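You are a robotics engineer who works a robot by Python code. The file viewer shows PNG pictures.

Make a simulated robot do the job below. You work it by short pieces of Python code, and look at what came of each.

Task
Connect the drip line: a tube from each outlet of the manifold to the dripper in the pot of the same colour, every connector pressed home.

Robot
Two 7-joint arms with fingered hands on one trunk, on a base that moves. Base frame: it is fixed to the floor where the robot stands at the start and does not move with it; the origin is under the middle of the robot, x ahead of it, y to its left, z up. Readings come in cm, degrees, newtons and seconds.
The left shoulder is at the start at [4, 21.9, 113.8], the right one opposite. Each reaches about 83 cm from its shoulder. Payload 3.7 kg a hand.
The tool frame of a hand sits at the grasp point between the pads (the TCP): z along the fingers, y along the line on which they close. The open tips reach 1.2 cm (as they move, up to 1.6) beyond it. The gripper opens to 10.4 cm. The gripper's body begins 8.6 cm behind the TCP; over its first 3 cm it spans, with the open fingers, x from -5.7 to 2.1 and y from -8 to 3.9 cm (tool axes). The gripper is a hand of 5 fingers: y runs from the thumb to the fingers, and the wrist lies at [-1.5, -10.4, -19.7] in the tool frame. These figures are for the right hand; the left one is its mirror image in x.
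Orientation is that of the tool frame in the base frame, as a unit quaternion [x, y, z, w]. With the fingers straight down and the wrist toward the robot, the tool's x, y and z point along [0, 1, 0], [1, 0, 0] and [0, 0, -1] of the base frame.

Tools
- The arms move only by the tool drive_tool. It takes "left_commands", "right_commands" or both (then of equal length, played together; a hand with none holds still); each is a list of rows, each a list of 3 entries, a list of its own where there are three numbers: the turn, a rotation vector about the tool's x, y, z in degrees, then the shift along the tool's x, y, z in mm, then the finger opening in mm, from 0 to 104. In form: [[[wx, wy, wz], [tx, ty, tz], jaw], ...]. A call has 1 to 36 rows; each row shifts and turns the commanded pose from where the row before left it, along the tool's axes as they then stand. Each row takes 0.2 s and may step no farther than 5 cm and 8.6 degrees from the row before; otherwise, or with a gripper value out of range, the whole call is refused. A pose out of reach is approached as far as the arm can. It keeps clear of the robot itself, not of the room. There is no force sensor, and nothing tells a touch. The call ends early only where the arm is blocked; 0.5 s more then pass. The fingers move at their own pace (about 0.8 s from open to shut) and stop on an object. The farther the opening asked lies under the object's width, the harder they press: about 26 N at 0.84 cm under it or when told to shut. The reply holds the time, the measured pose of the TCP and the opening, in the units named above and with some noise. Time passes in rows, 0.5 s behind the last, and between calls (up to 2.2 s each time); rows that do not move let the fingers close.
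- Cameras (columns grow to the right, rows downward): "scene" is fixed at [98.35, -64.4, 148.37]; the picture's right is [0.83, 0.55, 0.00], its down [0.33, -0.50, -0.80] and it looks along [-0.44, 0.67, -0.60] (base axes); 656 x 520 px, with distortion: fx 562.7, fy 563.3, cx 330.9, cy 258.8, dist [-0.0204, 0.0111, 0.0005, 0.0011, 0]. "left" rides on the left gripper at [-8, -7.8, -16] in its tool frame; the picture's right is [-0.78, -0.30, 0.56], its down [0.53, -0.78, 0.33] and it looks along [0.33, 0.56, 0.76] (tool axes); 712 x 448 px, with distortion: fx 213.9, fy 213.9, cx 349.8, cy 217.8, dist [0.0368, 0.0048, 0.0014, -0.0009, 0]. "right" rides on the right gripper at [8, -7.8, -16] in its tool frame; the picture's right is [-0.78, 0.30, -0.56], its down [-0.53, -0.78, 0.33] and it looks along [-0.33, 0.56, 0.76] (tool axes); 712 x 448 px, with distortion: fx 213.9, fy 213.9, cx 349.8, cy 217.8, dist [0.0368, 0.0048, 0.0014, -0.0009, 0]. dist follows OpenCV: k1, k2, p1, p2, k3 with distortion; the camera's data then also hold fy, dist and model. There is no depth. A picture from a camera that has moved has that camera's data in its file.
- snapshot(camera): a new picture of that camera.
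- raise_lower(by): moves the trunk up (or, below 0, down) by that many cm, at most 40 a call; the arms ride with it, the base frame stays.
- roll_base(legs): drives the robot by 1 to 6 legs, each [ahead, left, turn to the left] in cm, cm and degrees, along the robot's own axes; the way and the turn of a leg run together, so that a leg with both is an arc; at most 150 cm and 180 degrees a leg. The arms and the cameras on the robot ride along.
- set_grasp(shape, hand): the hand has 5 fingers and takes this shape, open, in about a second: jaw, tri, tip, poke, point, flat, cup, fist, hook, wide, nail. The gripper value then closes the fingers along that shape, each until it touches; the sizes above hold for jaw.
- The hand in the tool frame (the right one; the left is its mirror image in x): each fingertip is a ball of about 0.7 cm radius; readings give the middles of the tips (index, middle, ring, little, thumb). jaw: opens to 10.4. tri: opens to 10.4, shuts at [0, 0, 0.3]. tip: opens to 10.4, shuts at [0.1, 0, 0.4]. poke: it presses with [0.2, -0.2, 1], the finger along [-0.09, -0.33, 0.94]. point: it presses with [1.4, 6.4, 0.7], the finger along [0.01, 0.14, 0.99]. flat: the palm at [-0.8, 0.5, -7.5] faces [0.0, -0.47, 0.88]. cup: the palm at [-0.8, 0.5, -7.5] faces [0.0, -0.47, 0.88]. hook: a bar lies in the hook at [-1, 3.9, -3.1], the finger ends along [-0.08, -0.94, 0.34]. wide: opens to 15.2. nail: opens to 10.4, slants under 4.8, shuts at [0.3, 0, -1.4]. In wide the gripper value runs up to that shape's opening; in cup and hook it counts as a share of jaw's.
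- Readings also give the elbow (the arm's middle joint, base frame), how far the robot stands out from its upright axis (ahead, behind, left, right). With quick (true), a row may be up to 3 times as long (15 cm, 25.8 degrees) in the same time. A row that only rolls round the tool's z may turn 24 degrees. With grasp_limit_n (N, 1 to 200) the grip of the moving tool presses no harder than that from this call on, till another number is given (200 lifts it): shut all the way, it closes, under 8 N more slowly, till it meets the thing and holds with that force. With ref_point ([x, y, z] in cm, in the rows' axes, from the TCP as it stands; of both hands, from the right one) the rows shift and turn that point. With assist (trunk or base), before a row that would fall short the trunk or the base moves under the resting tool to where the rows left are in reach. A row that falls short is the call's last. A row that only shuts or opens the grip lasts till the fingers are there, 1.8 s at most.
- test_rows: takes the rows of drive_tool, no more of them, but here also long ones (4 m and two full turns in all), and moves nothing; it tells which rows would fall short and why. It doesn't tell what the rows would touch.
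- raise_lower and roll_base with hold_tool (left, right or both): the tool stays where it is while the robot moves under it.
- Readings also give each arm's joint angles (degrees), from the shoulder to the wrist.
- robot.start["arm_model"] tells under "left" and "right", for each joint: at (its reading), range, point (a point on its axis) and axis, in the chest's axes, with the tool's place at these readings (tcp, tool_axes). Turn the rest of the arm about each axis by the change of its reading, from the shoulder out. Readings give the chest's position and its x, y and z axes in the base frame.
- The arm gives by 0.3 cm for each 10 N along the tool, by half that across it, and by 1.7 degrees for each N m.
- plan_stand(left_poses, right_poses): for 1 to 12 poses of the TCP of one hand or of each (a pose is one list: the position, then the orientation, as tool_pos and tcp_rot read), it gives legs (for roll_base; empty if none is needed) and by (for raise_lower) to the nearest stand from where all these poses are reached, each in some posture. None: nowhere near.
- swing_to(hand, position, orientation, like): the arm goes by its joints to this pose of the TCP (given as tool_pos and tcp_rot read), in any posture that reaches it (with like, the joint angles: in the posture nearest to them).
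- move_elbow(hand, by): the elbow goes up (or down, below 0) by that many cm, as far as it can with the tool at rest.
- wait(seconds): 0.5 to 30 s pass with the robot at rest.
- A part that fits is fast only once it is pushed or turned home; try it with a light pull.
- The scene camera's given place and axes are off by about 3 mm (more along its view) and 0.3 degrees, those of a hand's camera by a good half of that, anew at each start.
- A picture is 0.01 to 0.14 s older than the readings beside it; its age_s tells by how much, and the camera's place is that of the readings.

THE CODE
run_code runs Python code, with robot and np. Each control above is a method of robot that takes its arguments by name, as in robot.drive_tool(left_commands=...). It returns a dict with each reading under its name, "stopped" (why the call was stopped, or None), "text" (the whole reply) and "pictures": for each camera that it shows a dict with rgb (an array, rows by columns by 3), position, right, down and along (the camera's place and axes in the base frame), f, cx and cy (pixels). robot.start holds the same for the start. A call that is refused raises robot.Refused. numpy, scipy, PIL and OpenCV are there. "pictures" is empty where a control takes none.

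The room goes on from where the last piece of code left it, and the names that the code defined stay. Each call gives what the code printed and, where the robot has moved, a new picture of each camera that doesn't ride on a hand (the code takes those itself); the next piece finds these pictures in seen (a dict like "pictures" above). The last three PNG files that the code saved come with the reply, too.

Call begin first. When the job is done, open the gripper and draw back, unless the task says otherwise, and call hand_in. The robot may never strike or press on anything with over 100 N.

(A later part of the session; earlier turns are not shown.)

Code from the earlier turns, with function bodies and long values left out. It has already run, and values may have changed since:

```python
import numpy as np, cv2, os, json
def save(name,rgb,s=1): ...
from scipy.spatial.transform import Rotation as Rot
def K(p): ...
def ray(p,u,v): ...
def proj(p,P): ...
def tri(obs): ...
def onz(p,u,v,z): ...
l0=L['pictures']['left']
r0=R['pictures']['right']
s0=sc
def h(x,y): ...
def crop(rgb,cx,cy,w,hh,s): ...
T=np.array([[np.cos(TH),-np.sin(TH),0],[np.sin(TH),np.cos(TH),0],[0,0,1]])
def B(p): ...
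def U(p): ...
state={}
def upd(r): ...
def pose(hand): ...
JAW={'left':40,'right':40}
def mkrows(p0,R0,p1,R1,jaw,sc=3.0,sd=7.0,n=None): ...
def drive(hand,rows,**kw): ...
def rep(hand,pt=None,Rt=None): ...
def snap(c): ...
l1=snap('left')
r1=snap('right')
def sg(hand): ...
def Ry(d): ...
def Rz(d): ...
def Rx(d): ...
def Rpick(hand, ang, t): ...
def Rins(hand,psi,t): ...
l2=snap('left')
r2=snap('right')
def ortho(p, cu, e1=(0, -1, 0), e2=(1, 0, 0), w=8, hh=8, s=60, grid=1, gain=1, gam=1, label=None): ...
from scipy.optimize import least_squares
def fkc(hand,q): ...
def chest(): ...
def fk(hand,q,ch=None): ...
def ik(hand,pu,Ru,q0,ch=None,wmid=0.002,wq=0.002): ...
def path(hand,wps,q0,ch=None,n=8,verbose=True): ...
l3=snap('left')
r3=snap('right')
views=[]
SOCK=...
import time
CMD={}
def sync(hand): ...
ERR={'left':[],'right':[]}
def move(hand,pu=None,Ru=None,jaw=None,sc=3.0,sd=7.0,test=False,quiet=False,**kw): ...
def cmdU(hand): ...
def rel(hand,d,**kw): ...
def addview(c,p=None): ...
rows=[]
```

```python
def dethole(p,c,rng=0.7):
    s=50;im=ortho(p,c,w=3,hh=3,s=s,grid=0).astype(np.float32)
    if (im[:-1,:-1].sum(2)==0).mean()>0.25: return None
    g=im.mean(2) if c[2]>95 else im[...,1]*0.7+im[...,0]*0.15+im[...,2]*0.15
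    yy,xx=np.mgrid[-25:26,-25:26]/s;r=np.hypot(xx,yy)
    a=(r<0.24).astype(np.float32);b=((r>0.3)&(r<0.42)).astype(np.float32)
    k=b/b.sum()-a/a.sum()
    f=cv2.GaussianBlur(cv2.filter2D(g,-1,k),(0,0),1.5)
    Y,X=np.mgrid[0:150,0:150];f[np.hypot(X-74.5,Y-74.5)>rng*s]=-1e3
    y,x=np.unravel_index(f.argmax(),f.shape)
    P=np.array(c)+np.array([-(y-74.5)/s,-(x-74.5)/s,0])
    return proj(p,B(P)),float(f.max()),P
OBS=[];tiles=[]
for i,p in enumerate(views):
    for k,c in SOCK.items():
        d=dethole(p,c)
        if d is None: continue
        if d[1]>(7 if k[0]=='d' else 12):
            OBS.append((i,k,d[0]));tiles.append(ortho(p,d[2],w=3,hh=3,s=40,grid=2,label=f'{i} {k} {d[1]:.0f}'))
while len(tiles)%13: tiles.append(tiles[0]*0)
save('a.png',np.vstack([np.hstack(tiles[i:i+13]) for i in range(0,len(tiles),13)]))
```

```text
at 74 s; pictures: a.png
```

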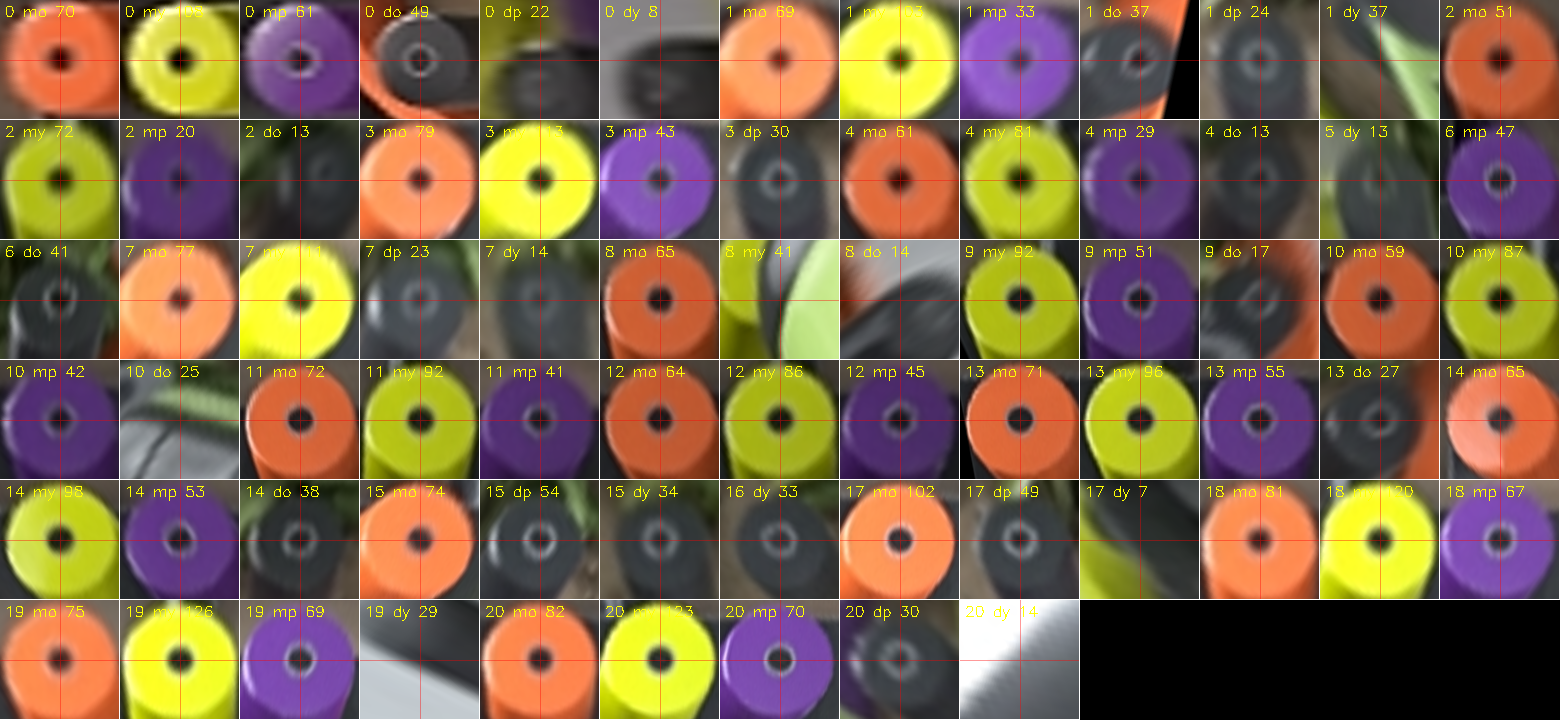

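```python
bad={(0,'dp'),(0,'dy'),(1,'dy'),(2,'do'),(8,'my'),(8,'do'),(10,'do'),(17,'dy'),(19,'dy'),(20,'dy')}
OBS=[o for o in OBS if (o[0],o[1]) not in bad]
d=dethole(views[0],[65.5,-5.3,98.3],0.3);print(d)
def camR(p):
    M=np.array([p['right'],p['down'],p['along']],float).T
    u,_,vt=np.linalg.svd(M);return u@vt
def adj(p,d):
    q=dict(p);Rc=camR(p);Rn=Rc@Rot.from_rotvec(np.radians(d[3:6])).as_matrix()
    q['position']=np.array(p['position'])+Rc@d[:3];q['right'],q['down'],q['along']=Rn.T
    return q
keys=list(SOCK);cams=['scene','left','right']
def BA():
    nv=len(views)
    def unpack(x): return x[:18].reshape(3,6),x[18:36].reshape(6,3),x[36:].reshape(nv,6)
    def f(x):
        M,Pn,V=unpack(x);res=[]
        vs=[adj(p,M[cams.index(p['cam'])]+V[i]) for i,p in enumerate(views)]
        for i,k,uv in OBS: res+=list((proj(vs[i],B(Pn[keys.index(k)]))-uv)/0.25)
        res+=list(M[0]/[.3,.3,.5,.3,.3,.3])+list(M[1]/[.15,.15,.2,.17,.17,.17])+list(M[2]/[.15,.15,.2,.17,.17,.17])
        for i,p in enumerate(views): res+=list(V[i]/(np.array([.07,.07,.07,.12,.12,.12])*(0.01 if p['cam']=='scene' else 1)))
        res+=list((Pn[:3,2]-Pn[:3,2].mean())/0.01)+list((Pn[3:,2]-Pn[3:,2].mean())/0.05)
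        return np.array(res)
    x0=np.r_[np.zeros(18),np.array([SOCK[k] for k in keys]).ravel(),np.zeros(nv*6)]
    s=least_squares(f,x0,loss='soft_l1',f_scale=2)
    M,Pn,V=unpack(s.x);print('rms px',np.sqrt(np.mean((s.fun[:2*len(OBS)]*.25)**2)));print(M);print(Pn);print(V.std(0))
    cov=np.linalg.inv(s.jac.T@s.jac);print(np.sqrt(np.diag(cov))[18:36].reshape(6,3))
    return M,Pn,V
M,Pn,V=BA()
```

```text
(array([423.9 , 181.45]), 4.454763412475586, array([65.23, -5.17, 98.3 ]))
rms px 0.05926318009125763
[[-0.1   0.03  0.05 -0.08  0.12  0.21]
 [ 0.1   0.04 -0.07 -0.07  0.19 -0.25]
 [ 0.09  0.1   0.01  0.12 -0.08 -0.06]]
[[ 66.38 -22.28  90.99]
 [ 66.33 -28.27  90.99]
 [ 66.29 -34.27  90.99]
 [ 65.87 -51.24  98.19]
 [ 66.18  -5.31  98.2 ]
 [ 66.34  11.66  98.2 ]]
[0.03 0.02 0.02 0.04 0.05 0.04]
[[0.08 0.06 0.08]
 [0.08 0.06 0.08]
 [0.08 0.06 0.08]
 [0.08 0.07 0.07]
 [0.09 0.07 0.08]
 [0.12 0.09 0.09]]
at 74 s; pictures: none, as the robot has not moved
```

```python
MC={c:M[i].copy() for i,c in enumerate(cams)}
SOCK={k:Pn[i].copy() for i,k in enumerate(keys)}
def snap(c):
    p=robot.snapshot(camera=c)['pictures'][c];p=adj(p,MC[c]);p['cam']=c
    return p
move('left',[48,4,104],Rpick('left',90,0),jaw=24)
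move('right',[52,-52,103],Rpick('right',-90,0)@Ry(50),jaw=14,test=True)
s=snap('scene');p,Rm=cmdU('right')
a=ortho(s,p+Rm@[-4,0,-4],e1=Rm[:,1],e2=-Rm[:,2],w=16,hh=16,s=40,gain=1.8)
move('right',[58,-42,100],Rins('right',-0,0)@Rz(-40),jaw=14,test=True)
save('a.png',a)
```

```text
left U=[ 47.67   4.05 104.05] w=2.5 q=[92.3, 49.8, -79.9, 124.4, 62.3, -87.9, 72.6] elb=[ 27.62  33.19 118.79] err=[-0.33  0.05  0.05] [-0.22 -0.29 -0.16]
every row is in reach
every row is in reach
at 76 s; pictures: scene, a.png
```

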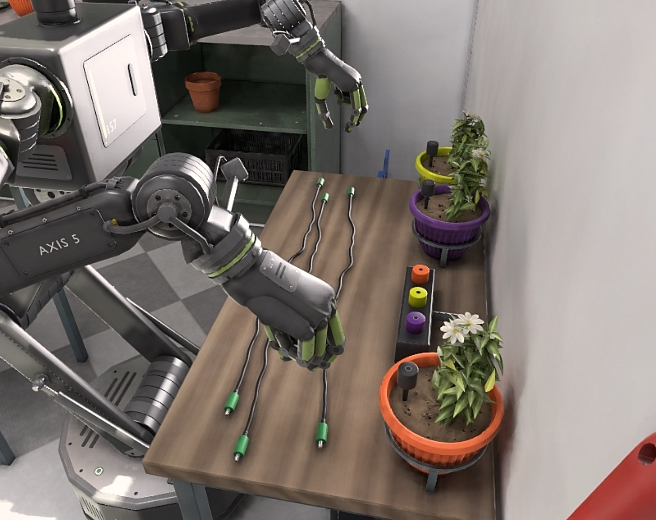

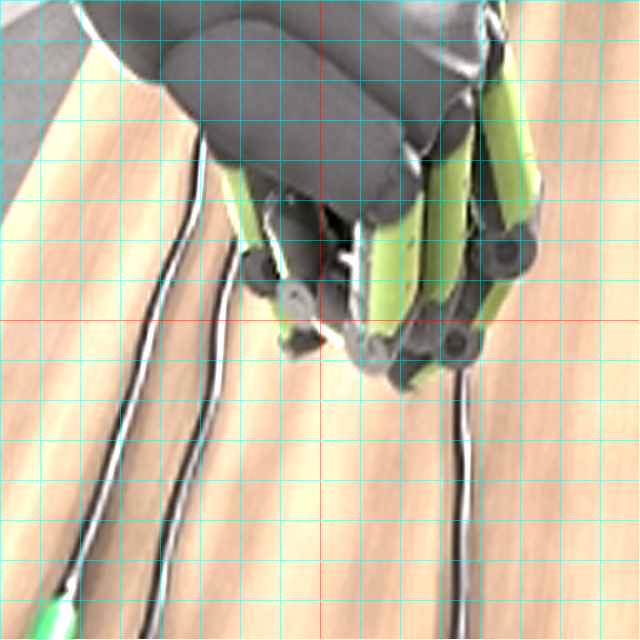

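```python
def green(im):
    im=im.astype(np.float32);r,g,b=im[...,0],im[...,1],im[...,2]
    return (g>r*1.3+4)&(g>b*1.08)&(b>r*0.88)
ZC=84.8
def findc(p,c,w=6,z=ZC):
    s=50;c=np.array([c[0],c[1],z]);im=ortho(p,c,w=w,hh=w,s=s,grid=0)
    m=green(im).astype(np.uint8);n,lab,st,cen=cv2.connectedComponentsWithStats(cv2.morphologyEx(m,cv2.MORPH_CLOSE,np.ones((9,9),np.uint8)))
    cand=[i for i in range(1,n) if st[i,4]>2500]
    i=min(cand,key=lambda i:np.hypot(*(cen[i]-w*s/2)))
    ys,xs=np.nonzero(lab==i);(x,y),(a,b),an=cv2.minAreaRect(np.c_[xs,ys].astype(np.float32))
    if a<b: a,b,an=b,a,an+90
    P=c+np.array([-(y-w*s/2+.5)/s,-(x-w*s/2+.5)/s,0])
    ang=(-90-an+90+180)%180-90-90  # direction in table frame, mod 180
    d=np.array([-np.sin(np.radians(an)),-np.cos(np.radians(an))]);ang=np.degrees(np.arctan2(d[1],d[0]))
    return P,round(ang,1),round(a/s,2),round(b/s,2)
TT=7
def grasp_pose(hand,c,ang,t=TT,back=0.2,cl=0.03):
    # c: sleeve centre; TCP so that the index tip just clears the table
    Rm=Rpick(hand,ang,t);a=np.array([np.cos(np.radians(ang)),np.sin(np.radians(ang)),0])
    tr=np.radians(t);da=0.42*np.sin(tr)   # mid of index/middle along a
    dd=0.85*np.sin(tr)+0.42*np.cos(tr)
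    return np.array(c)-a*(back+da)+np.array([0,0,dd+cl]),Rm
move('right',[46,-52,98],Rpick('right',-90,TT),jaw=26)
p,Rm=grasp_pose('right',[42.0,-49.65,ZC],-90)
move('right',p+[0,0,4],Rm)
r4=snap('right');s=snap('scene')
print(findc(r4,[42,-49.6]),findc(s,[42,-49.6]),findc(adj(r2,MC['right']),[42,-49.6]))
save('r.png',crop(r4['rgb'],340,260,240,180,5))
save('a.png',np.hstack([ortho(q,[42,-49.65,ZC],w=8,hh=10) for q in (r4,s,adj(r2,MC['right']))]))
```

```text
right U=[ 45.93 -52.    98.05] w=2.39 q=[53.8, 86.8, -52.2, 120.5, 62.0, -65.4, 36.4] elb=[  9.83 -65.32 117.11] err=[-0.07 -0.    0.05] [-0.13 -0.04 -0.03]
right U=[ 42.   -49.16  89.17] w=2.39 q=[42.3, 88.5, -60.9, 128.3, 42.4, -55.7, 53.8] elb=[  8.7  -65.57 116.3 ] err=[ 0.    0.24 -0.18] [-0.13 -0.04 -0.03]
(array([ 42.09, -49.6 ,  84.8 ]), np.float64(91.8), 3.26, 1.6) (array([ 42.07, -49.55,  84.8 ]), np.float64(-90.6), 3.47, 1.5) (array([ 42.03, -49.7 ,  84.8 ]), np.float64(90.0), 2.82, 1.44)
at 79 s; pictures: scene, r.png, a.png
```

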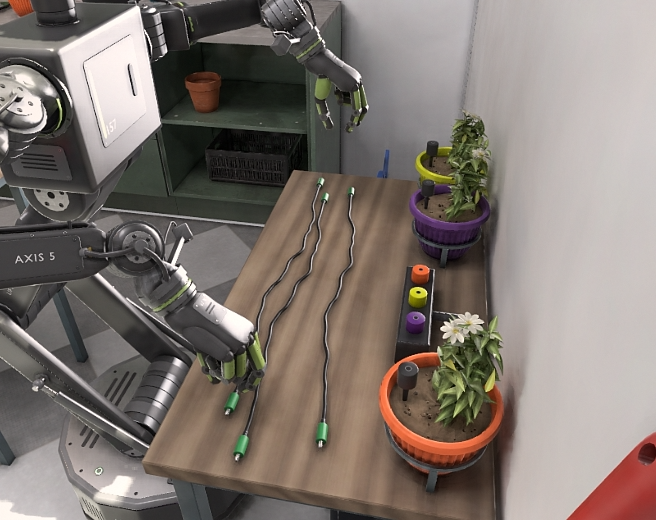

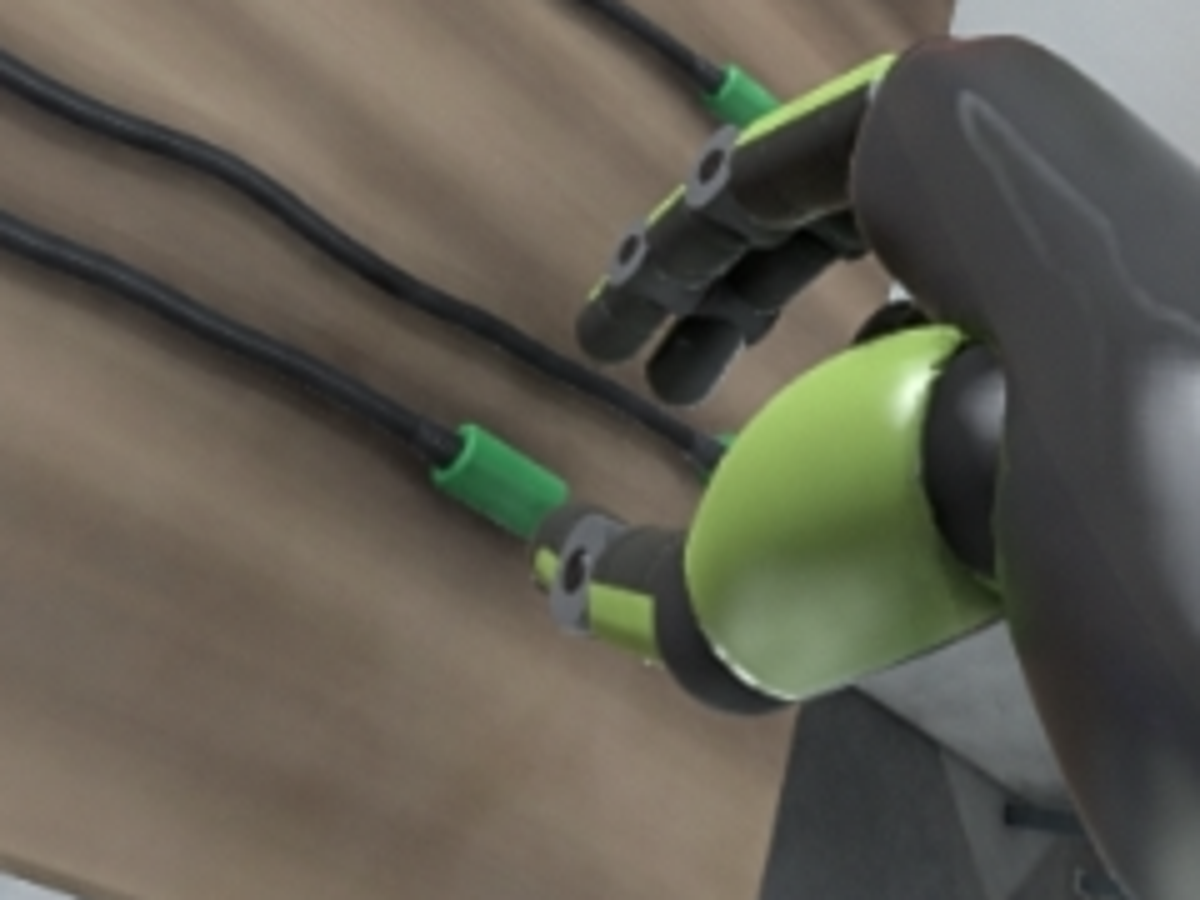

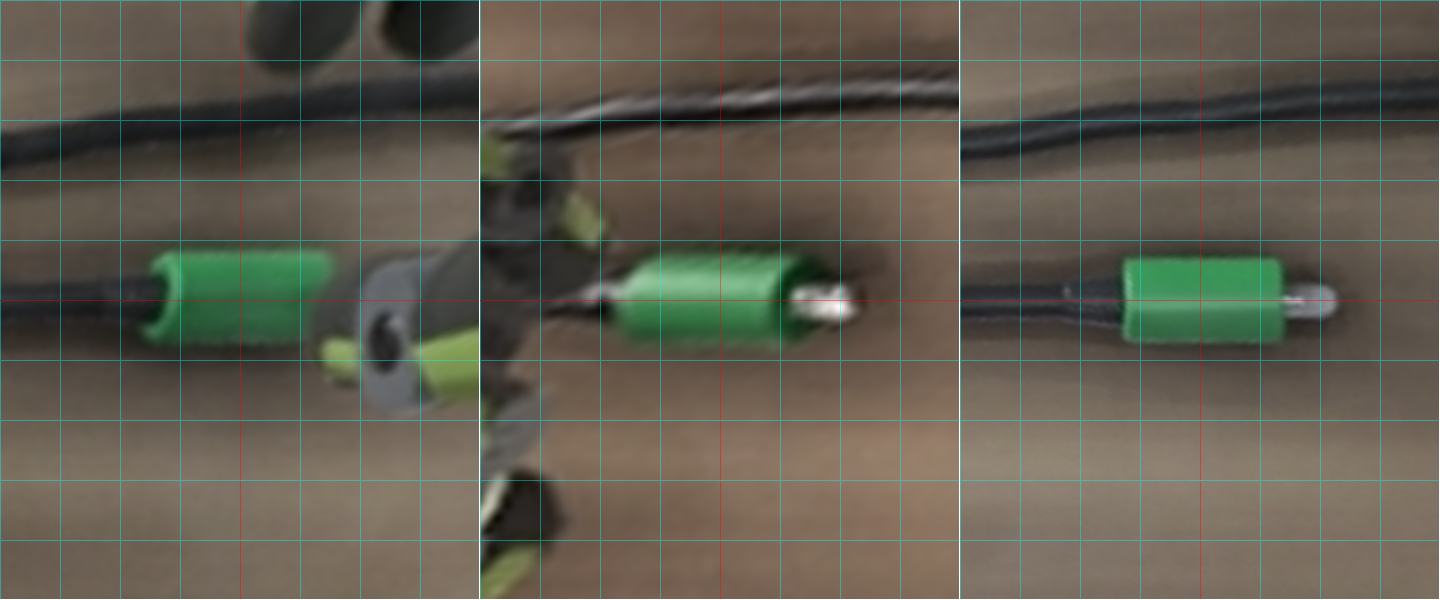

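```python
ZC=84.75
p,Rm=grasp_pose('right',[42.08,-49.65,ZC],-90)
move('right',p+[0,0,1],Rm,sc=1.5)
move('right',p,Rm,sc=0.5)
print(p,state['right_fingertips'])
def tips(hand):
    p,Rm=cmdU(hand);return np.array([p+Rm@np.array(t) for t in state[hand+'_fingertips']])[[0,1,4]]
print(tips('right'))
r4=snap('right');s=snap('scene')
save('r.png',np.hstack([crop(r4['rgb'],340,260,120,100,6),crop(s['rgb'],235,400,100,100,6)]))
```

```text
right U=[ 42.04 -49.52  86.17] w=2.39 q=[39.1, 86.3, -63.2, 125.7, 36.3, -52.8, 56.8] elb=[  9.59 -65.35 115.43] err=[-0.04 -0.13 -0.13] [-0.13 -0.04 -0.03]
right U=[ 42.2  -49.37  85.37] w=2.39 q=[38.2, 85.8, -63.7, 124.9, 34.5, -51.8, 57.8] elb=[  9.53 -65.03 115.04] err=[0.12 0.02 0.07] [-0.19 -0.36 -0.01]
[ 42.08 -49.4   85.3 ] [[0.77, 1.93, 0.38], [-0.92, 2.05, 0.37], [-2.5, -0.68, -5.49], [-3.65, -0.8, -6.15], [-0.05, -2.09, 0.32]]
[[ 44.01 -48.68  84.83]
 [ 44.13 -50.36  85.05]
 [ 39.99 -49.49  84.99]]
at 81 s; pictures: scene, r.png
```

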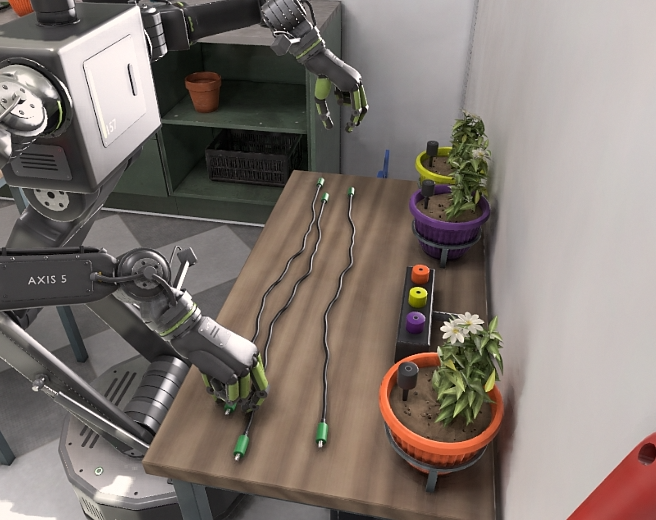

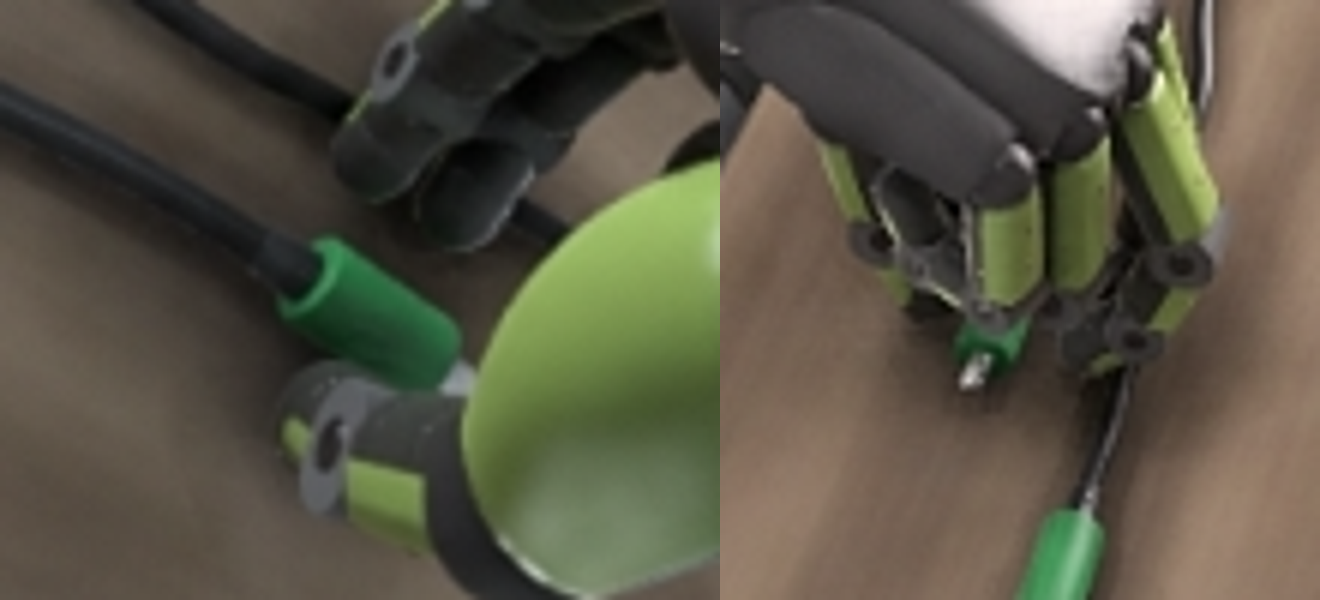

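```python
def circ(c,a,r,n=32):
    a=np.array(a,float);e=np.cross(a,[0.3,0.5,0.81]);e/=np.linalg.norm(e);f=np.cross(a,e)
    t=np.linspace(0,2*np.pi,n)[:,None];return np.array(c)+r*(np.cos(t)*e+np.sin(t)*f)
def zoom(p,cu,size=7,px=600,conn=None,pts=None,gain=1,gam=1,up=(0,0,1),label=None,circles=None):
    # view straight at a point, picture up = 'up'
    cu=np.array(cu,float);o=U(p['position']);d=cu-o;D=np.linalg.norm(d);d/=D
    e1=np.cross(d,up);e1/=np.linalg.norm(e1);e2=np.cross(e1,d);s=px/size
    im=ortho(p,cu,e1,e2,size,size,s,grid=0,gain=gain,gam=gam,label=label)
    def pr(P):
        P=np.atleast_2d(P)-o;z=P@d
        return np.c_[P@e1/z*D*s+im.shape[1]/2,-(P@e2)/z*D*s+im.shape[0]/2]
    def poly(P,col): cv2.polylines(im,[np.round(pr(P)*16).astype(np.int32)],False,col,1,cv2.LINE_AA,4)
    if conn is not None:
        c,a=conn
        for l,r in((-1.3,.7),(1.3,.7)): poly(circ(c+a*l,a,r),(255,0,0))
        n=np.cross(a,d);n/=np.linalg.norm(n)
        for k in(1,-1):
            poly(np.array([c-1.3*a+k*.7*n,c+1.3*a+k*.7*n]),(255,0,0));poly(np.array([c+1.3*a+k*.27*n,c+1.95*a+k*.27*n]),(255,0,0))
        poly(circ(c+a*1.93,d,.27),(255,0,0))
    for q in (pts if pts is not None else []): poly(circ(q,d,.7),(0,255,255))
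    for (c,a,r) in (circles or []): poly(circ(c,a,r),(0,128,255))
    return im
def grip(hand,w,**kw):
    JAW[hand]=w;r=drive(hand,[[[0,0,0],[0,0,0],w]],**kw);print(hand,'w',state[hand+'_width'],np.array(state[hand+'_fingertips'])[[0,1,4]].tolist());return r
rel('right',[0,0,-0.1])
print(tips('right'))
grip('right',0,grasp_limit_n=8)
print(tips('right'))
r4=snap('right');s=snap('scene');c=np.array([42.03,-49.65,ZC]);a=np.array([0,-1.,0])
save('r.png',np.hstack([zoom(q,c,conn=(c,a),pts=tips('right'),gain=1.5) for q in (r4,s)]))
```

```text
right U=[ 42.11 -49.55  85.26] w=2.51 q=[38.2, 85.7, -63.7, 124.8, 34.5, -51.8, 57.8] elb=[  9.67 -65.09 114.94] err=[ 0.03 -0.15  0.06] [-0.19 -0.36 -0.01]
[[ 44.01 -48.6   84.68]
 [ 44.13 -50.36  84.95]
 [ 39.99 -49.49  84.89]]
right w 0.67 [[0.91, 1.26, 0.44], [-0.83, 1.16, 0.5], [0.02, -1.36, 0.3]]
[[ 43.34 -48.55  84.65]
 [ 43.24 -50.28  84.81]
 [ 40.72 -49.42  84.9 ]]
at 82 s; pictures: scene, r.png
```

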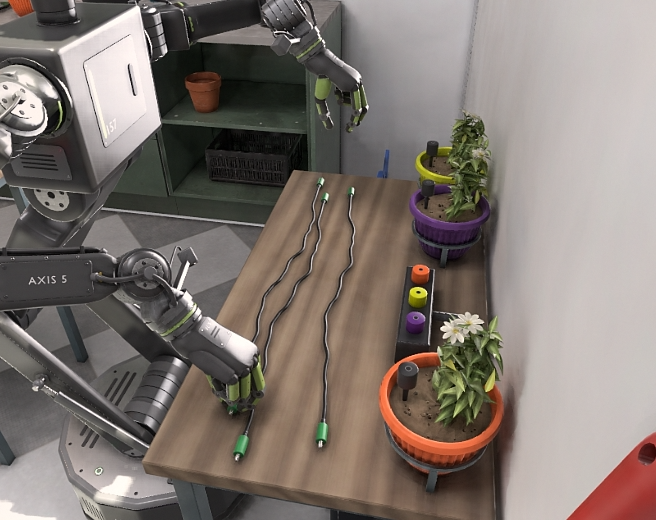

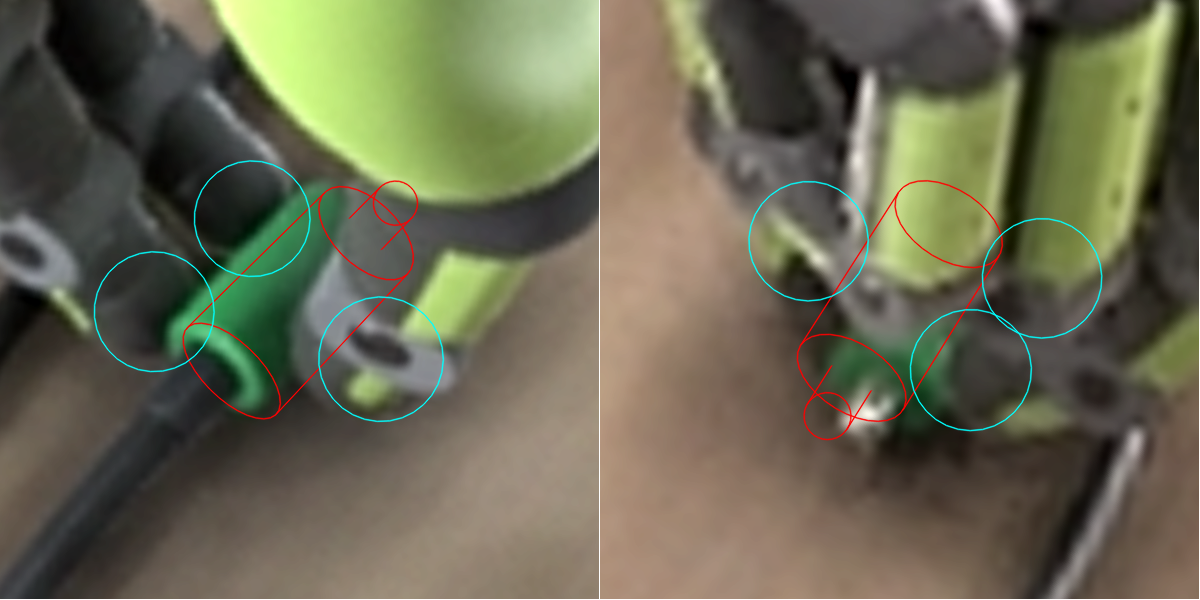

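```python
grip('right',0,grasp_limit_n=18)
rel('right',[0,0.5,2],sc=0.8)
print(state['right_fingertips'])
rel('right',[1,3,5],sc=1.5)
print(state['right_fingertips'])
r4=snap('right');s=snap('scene')
# connector in tool frame (nominal)
p,Rm=grasp_pose('right',[42.08,-49.65,ZC],-90);p=p+[0,0,-.1]
INH={'right':(Rm.T@(np.array([42.03,-49.65,ZC])-p),Rm.T@np.array([0,-1.,0]))};print(INH)
def conn(hand):
    p,Rm=cmdU(hand);return p+Rm@INH[hand][0],Rm@INH[hand][1]
c,a=conn('right')
save('r.png',np.hstack([zoom(q,c,conn=(c,a),pts=tips('right'),gain=1.5) for q in (r4,s)]))
```

```text
right w 0.73 [[0.85, 1.09, 0.41], [-0.91, 1.09, 0.41], [-0.08, -1.09, 0.22]]
right U=[ 42.06 -49.04  87.08] w=0.71 q=[39.8, 86.5, -62.1, 126.8, 38.0, -54.4, 56.0] elb=[  9.51 -65.36 115.59] err=[-0.02 -0.14 -0.12] [-0.35  0.09  0.06]
[[0.85, 1.09, 0.41], [-0.91, 1.09, 0.41], [-2.5, -0.5, -6.53], [-3.72, -0.55, -7.12], [-0.08, -1.09, 0.22]]
right U=[ 43.14 -45.97  92.05] w=0.71 q=[46.0, 82.5, -56.6, 130.7, 45.5, -66.8, 53.2] elb=[ 11.22 -64.88 114.6 ] err=[ 0.06 -0.07 -0.15] [-0.35  0.09  0.06]
[[0.85, 1.09, 0.41], [-0.91, 1.09, 0.41], [-2.5, -0.5, -6.53], [-3.72, -0.55, -7.12], [-0.08, -1.09, 0.22]]
{'right': (array([-0.19, -0.05,  0.48]), array([-0.99, -0.  ,  0.12]))}
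at 85 s; pictures: scene, r.png
```

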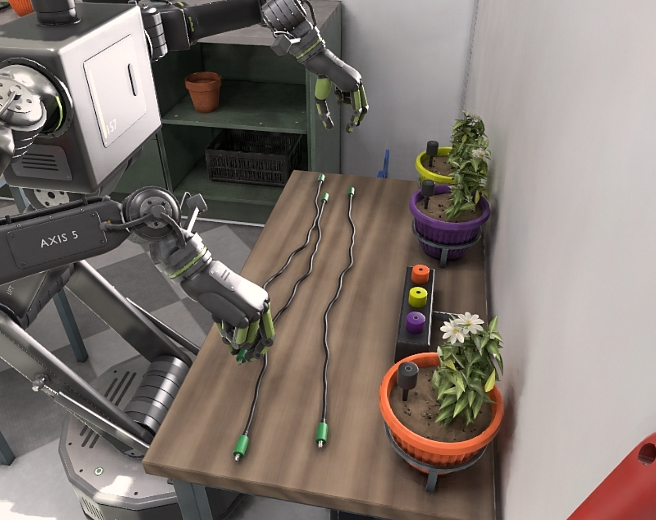

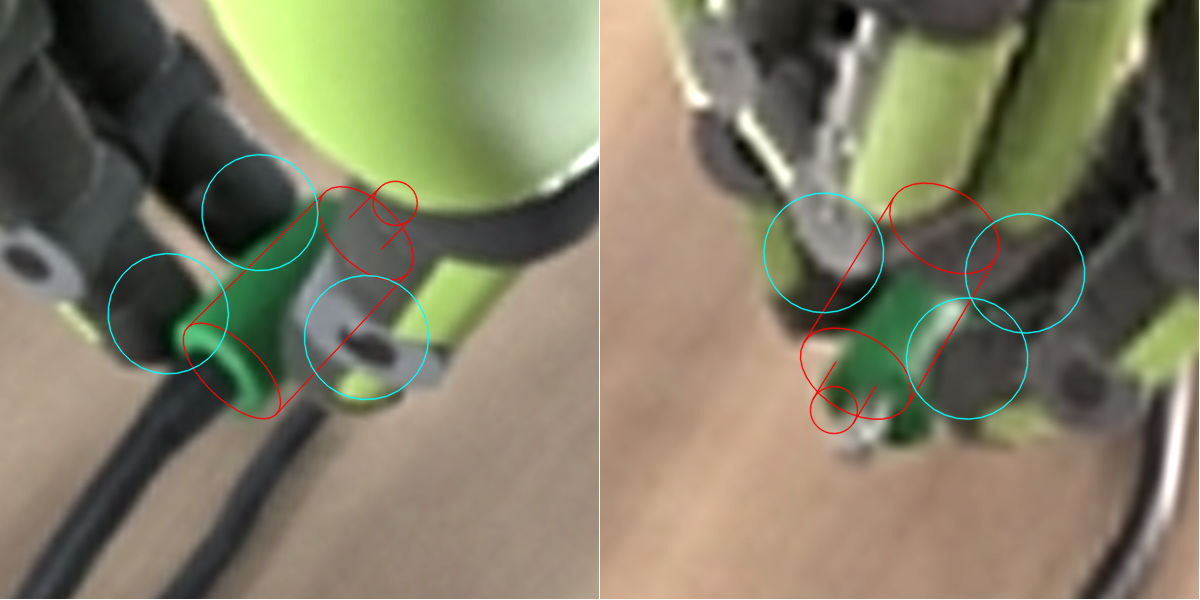

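```python
move('right',[50,-46,100],Rpick('right',-90,TT),sc=2)
move('right',[57,-42,101],Rins('right',40,TT),sc=2,sd=6)
l4=snap('left');r4=snap('right')
save('l.png',l4['rgb'],2);save('r.png',r4['rgb'],2)
print(state['right_fingertips'])
```

```text
right U=[ 49.97 -46.14  99.98] w=0.71 q=[59.9, 71.3, -51.1, 117.8, 56.7, -79.4, 40.1] elb=[ 17.31 -63.53 113.38] err=[-0.03 -0.14 -0.02] [-0.16 -0.2  -0.02]
right U=[ 57.07 -42.24 101.08] w=0.01 q=[4.8, 61.4, -19.3, 117.0, -17.9, -31.3, 163.0] elb=[  9.43 -61.46 102.23] err=[ 0.07 -0.24  0.08] [-0.25  0.07 -0.16]
[[0.93, 0.4, 0.41], [-0.76, 0.19, 0.29], [-2.5, -0.5, -6.53], [-3.72, -0.62, -7.02], [0.2, -0.13, 0.11]]
at 91 s; pictures: scene, l.png, r.png
```

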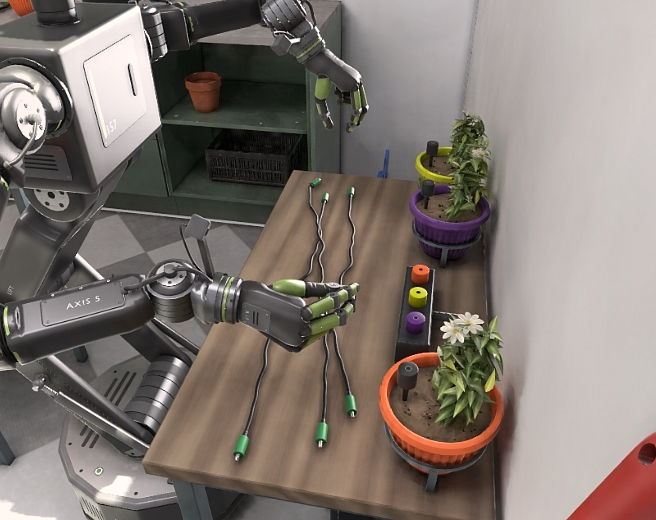

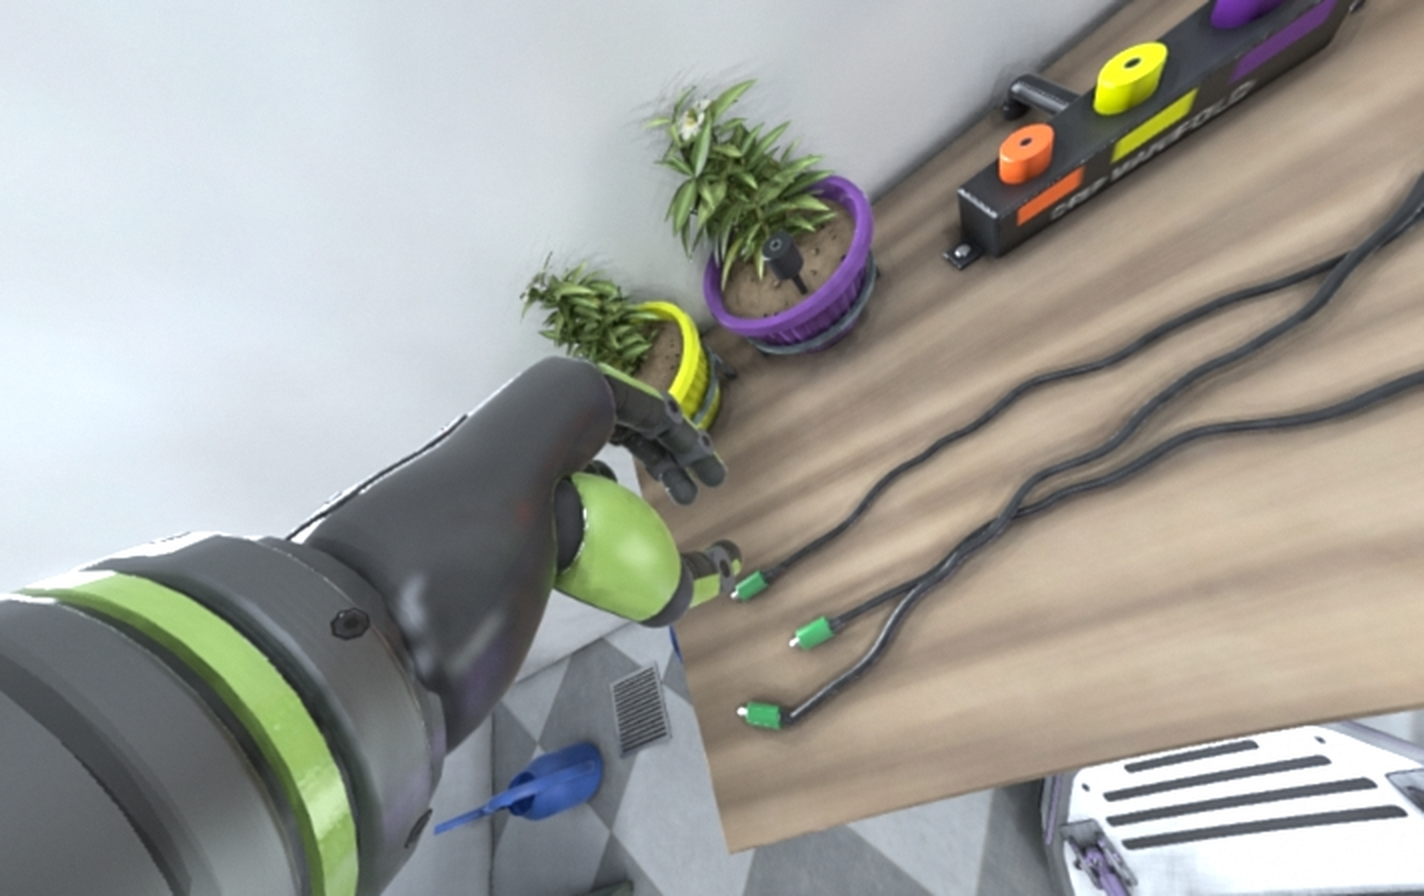

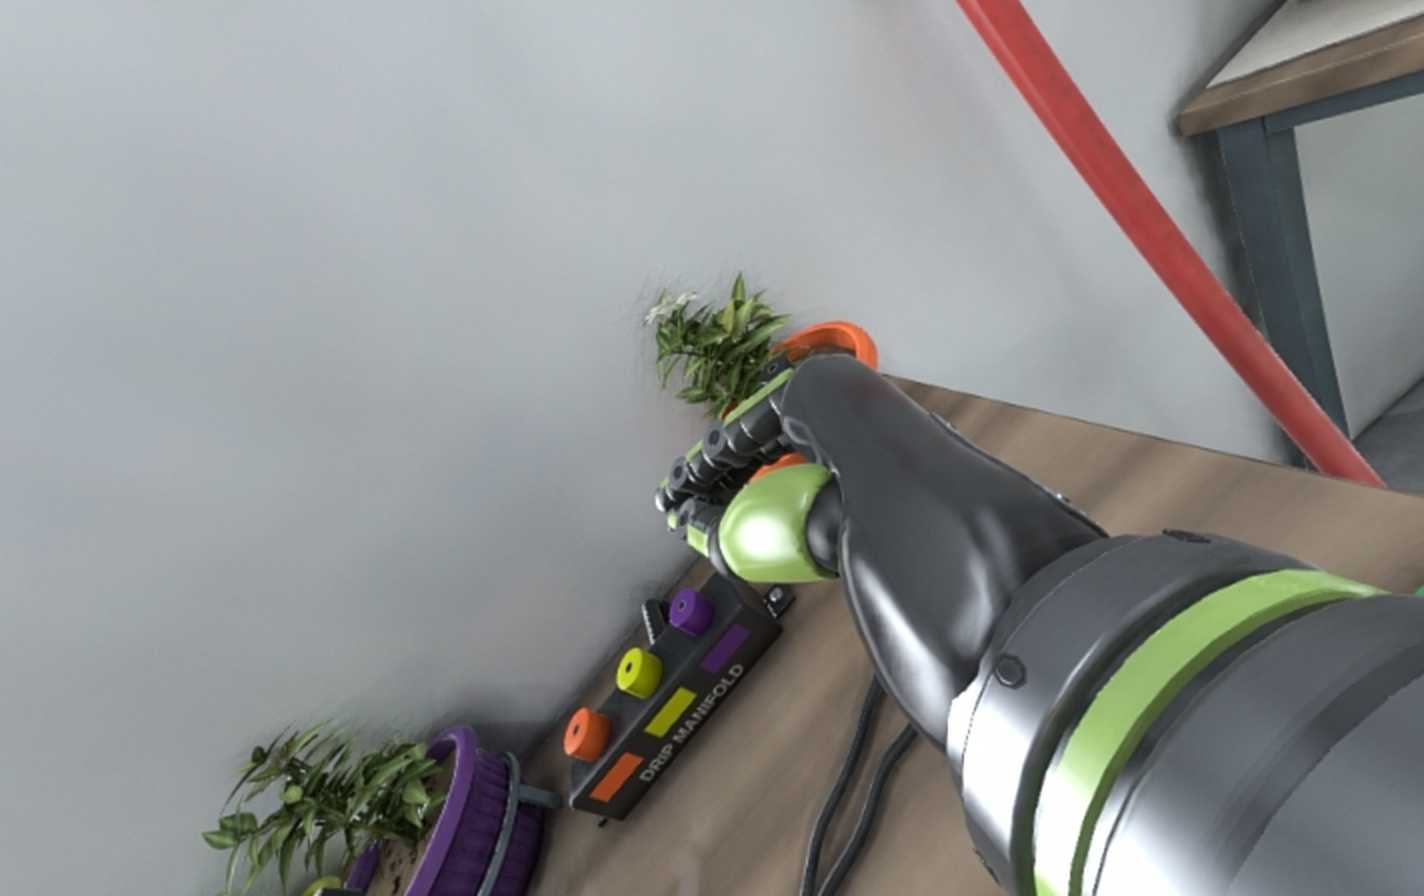

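```python
move('right',[50,-47,101],Rpick('right',-90,0),jaw=26,grasp_limit_n=200)
r5=snap('right');l5=snap('left');s=snap('scene')
def tablemap(ps,z=84.4,c=(55,-20),w=88,hh=48,s=16):
    return np.vstack([ortho(p,[c[0],c[1],z],w=w,hh=hh,s=s,grid=5) for p in ps])
save('a.png',tablemap([s,r5],c=(55,-20)))
print(findc(r5,[59,-46]),findc(s,[59,-46]))
```

```text
right U=[ 49.87 -47.03 100.93] w=2.49 q=[54.0, 73.5, -41.9, 114.8, 64.3, -76.0, 36.7] elb=[ 15.49 -63.84 112.94] err=[-0.13 -0.03 -0.07] [-0.25 -0.03 -0.16]
(array([ 58.56, -47.  ,  84.8 ]), np.float64(107.2), 3.12, 1.58) (array([ 58.37, -47.  ,  84.8 ]), np.float64(113.0), 3.44, 1.21)
at 96 s; pictures: scene, a.png
```

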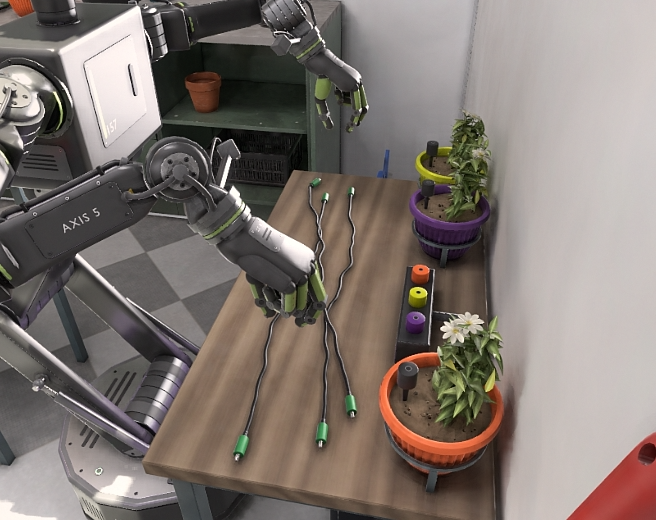

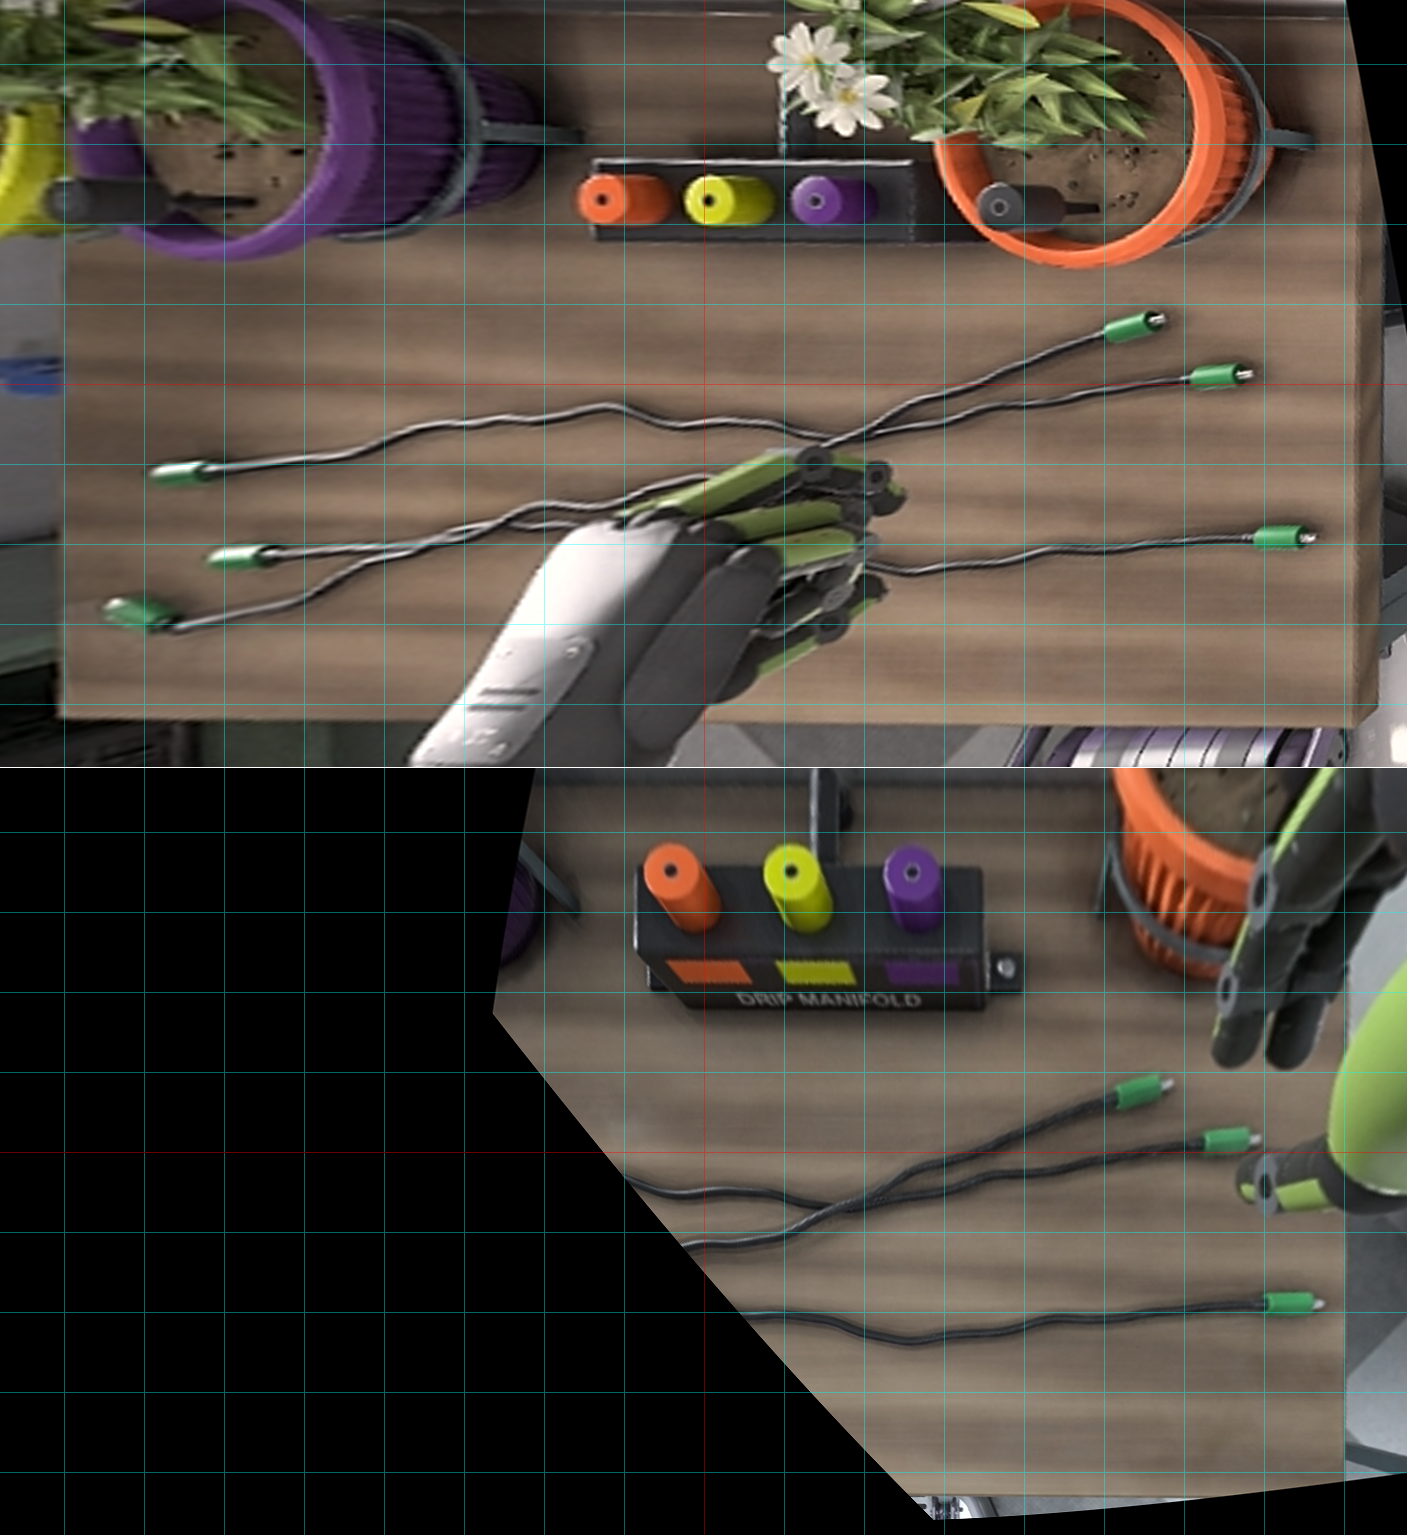

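```python
c,an,_,_=findc(r5,[45.5,-56.2]);print(c,an,findc(s,[45.5,-56.2]),findc(adj(r2,MC['right']),[45.5,-56.2]))
c=np.array([45.55,-56.35,84.7])
p,Rm=grasp_pose('right',c,-89,t=0,back=0.1)
move('right',p+[0,0,5],Rm,jaw=28)
move('right',p+[0,0,0.6],Rm,sc=1.5)
ims=[]
for k in range(6):
    rel('right',[0,0,-0.2],quiet=True)
    print(cmdU('right')[0],U(pose('right')[0]),state['right_width'],np.array(state['right_fingertips'])[[0,1,4]].tolist(),state['right_joint angles'])
    q=snap('right');ims.append(crop(q['rgb'],340,262,70,70,7))
save('a.png',np.vstack([np.hstack(ims[:3]),np.hstack(ims[3:])]))
rel('right',[0,0,0.6])
```

```text
[ 45.47 -56.33  84.8 ] 90.0 (array([ 45.57, -56.21,  84.8 ]), np.float64(91.5), 3.42, 1.44) (array([ 45.53, -56.42,  84.8 ]), np.float64(91.1), 3.04, 1.48)
right U=[ 45.63 -56.61  90.07] w=2.63 q=[34.2, 92.0, -50.6, 110.0, 67.9, -39.5, 29.0] elb=[  7.82 -65.48 118.09] err=[ 0.08 -0.36 -0.08] [ 0.   -0.41 -0.08]
right U=[ 45.45 -56.63  85.62] w=2.63 q=[30.9, 88.7, -53.5, 107.1, 61.4, -34.6, 32.4] elb=[  8.58 -65.29 116.15] err=[-0.1  -0.38 -0.13] [ 0.   -0.41 -0.08]
[ 45.55 -56.25  85.55] [ 45.62 -56.5   85.61] 2.63 [[0.87, 2.12, 0.44], [-0.85, 2.1, 0.33], [0.02, -2.24, 0.38]] [30.8, 88.5, -53.5, 106.9, 61.1, -34.6, 32.4]
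[ 45.55 -56.25  85.35] [ 45.63 -56.49  85.31] 2.63 [[0.87, 2.12, 0.44], [-0.85, 2.1, 0.33], [0.02, -2.24, 0.38]] [30.6, 88.3, -53.7, 106.7, 60.8, -34.3, 32.6]
[ 45.55 -56.25  85.15] [ 45.5  -56.59  85.28] 2.65 [[0.87, 2.12, 0.44], [-0.85, 2.1, 0.33], [0.02, -2.24, 0.38]] [30.5, 88.2, -53.7, 106.6, 60.7, -34.2, 32.5]
[ 45.55 -56.25  84.95] [ 45.52 -56.55  85.28] 2.65 [[0.87, 2.12, 0.44], [-0.85, 2.1, 0.33], [0.02, -2.24, 0.38]] [30.6, 87.9, -53.6, 106.4, 60.9, -34.5, 32.3]
[ 45.55 -56.25  84.75] [ 45.56 -56.47  85.16] 2.7 [[0.87, 2.12, 0.44], [-0.85, 2.1, 0.33], [-0.13, -2.25, 0.35]] [30.6, 87.8, -53.6, 106.3, 60.8, -34.6, 32.3]
[ 45.55 -56.25  84.55] [ 45.56 -56.45  85.16] 2.68 [[0.87, 2.12, 0.44], [-0.85, 2.1, 0.33], [-0.13, -2.25, 0.35]] [30.6, 87.8, -53.6, 106.3, 60.7, -34.6, 32.3]
right U=[ 45.52 -56.46  85.16] w=2.76 q=[30.6, 88.0, -53.5, 106.6, 60.9, -34.8, 32.2] elb=[  9.13 -65.38 116.19] err=[-0.03 -0.21  0.01] [-0.1  -0.06  0.08]
at 103 s; pictures: scene, a.png
```

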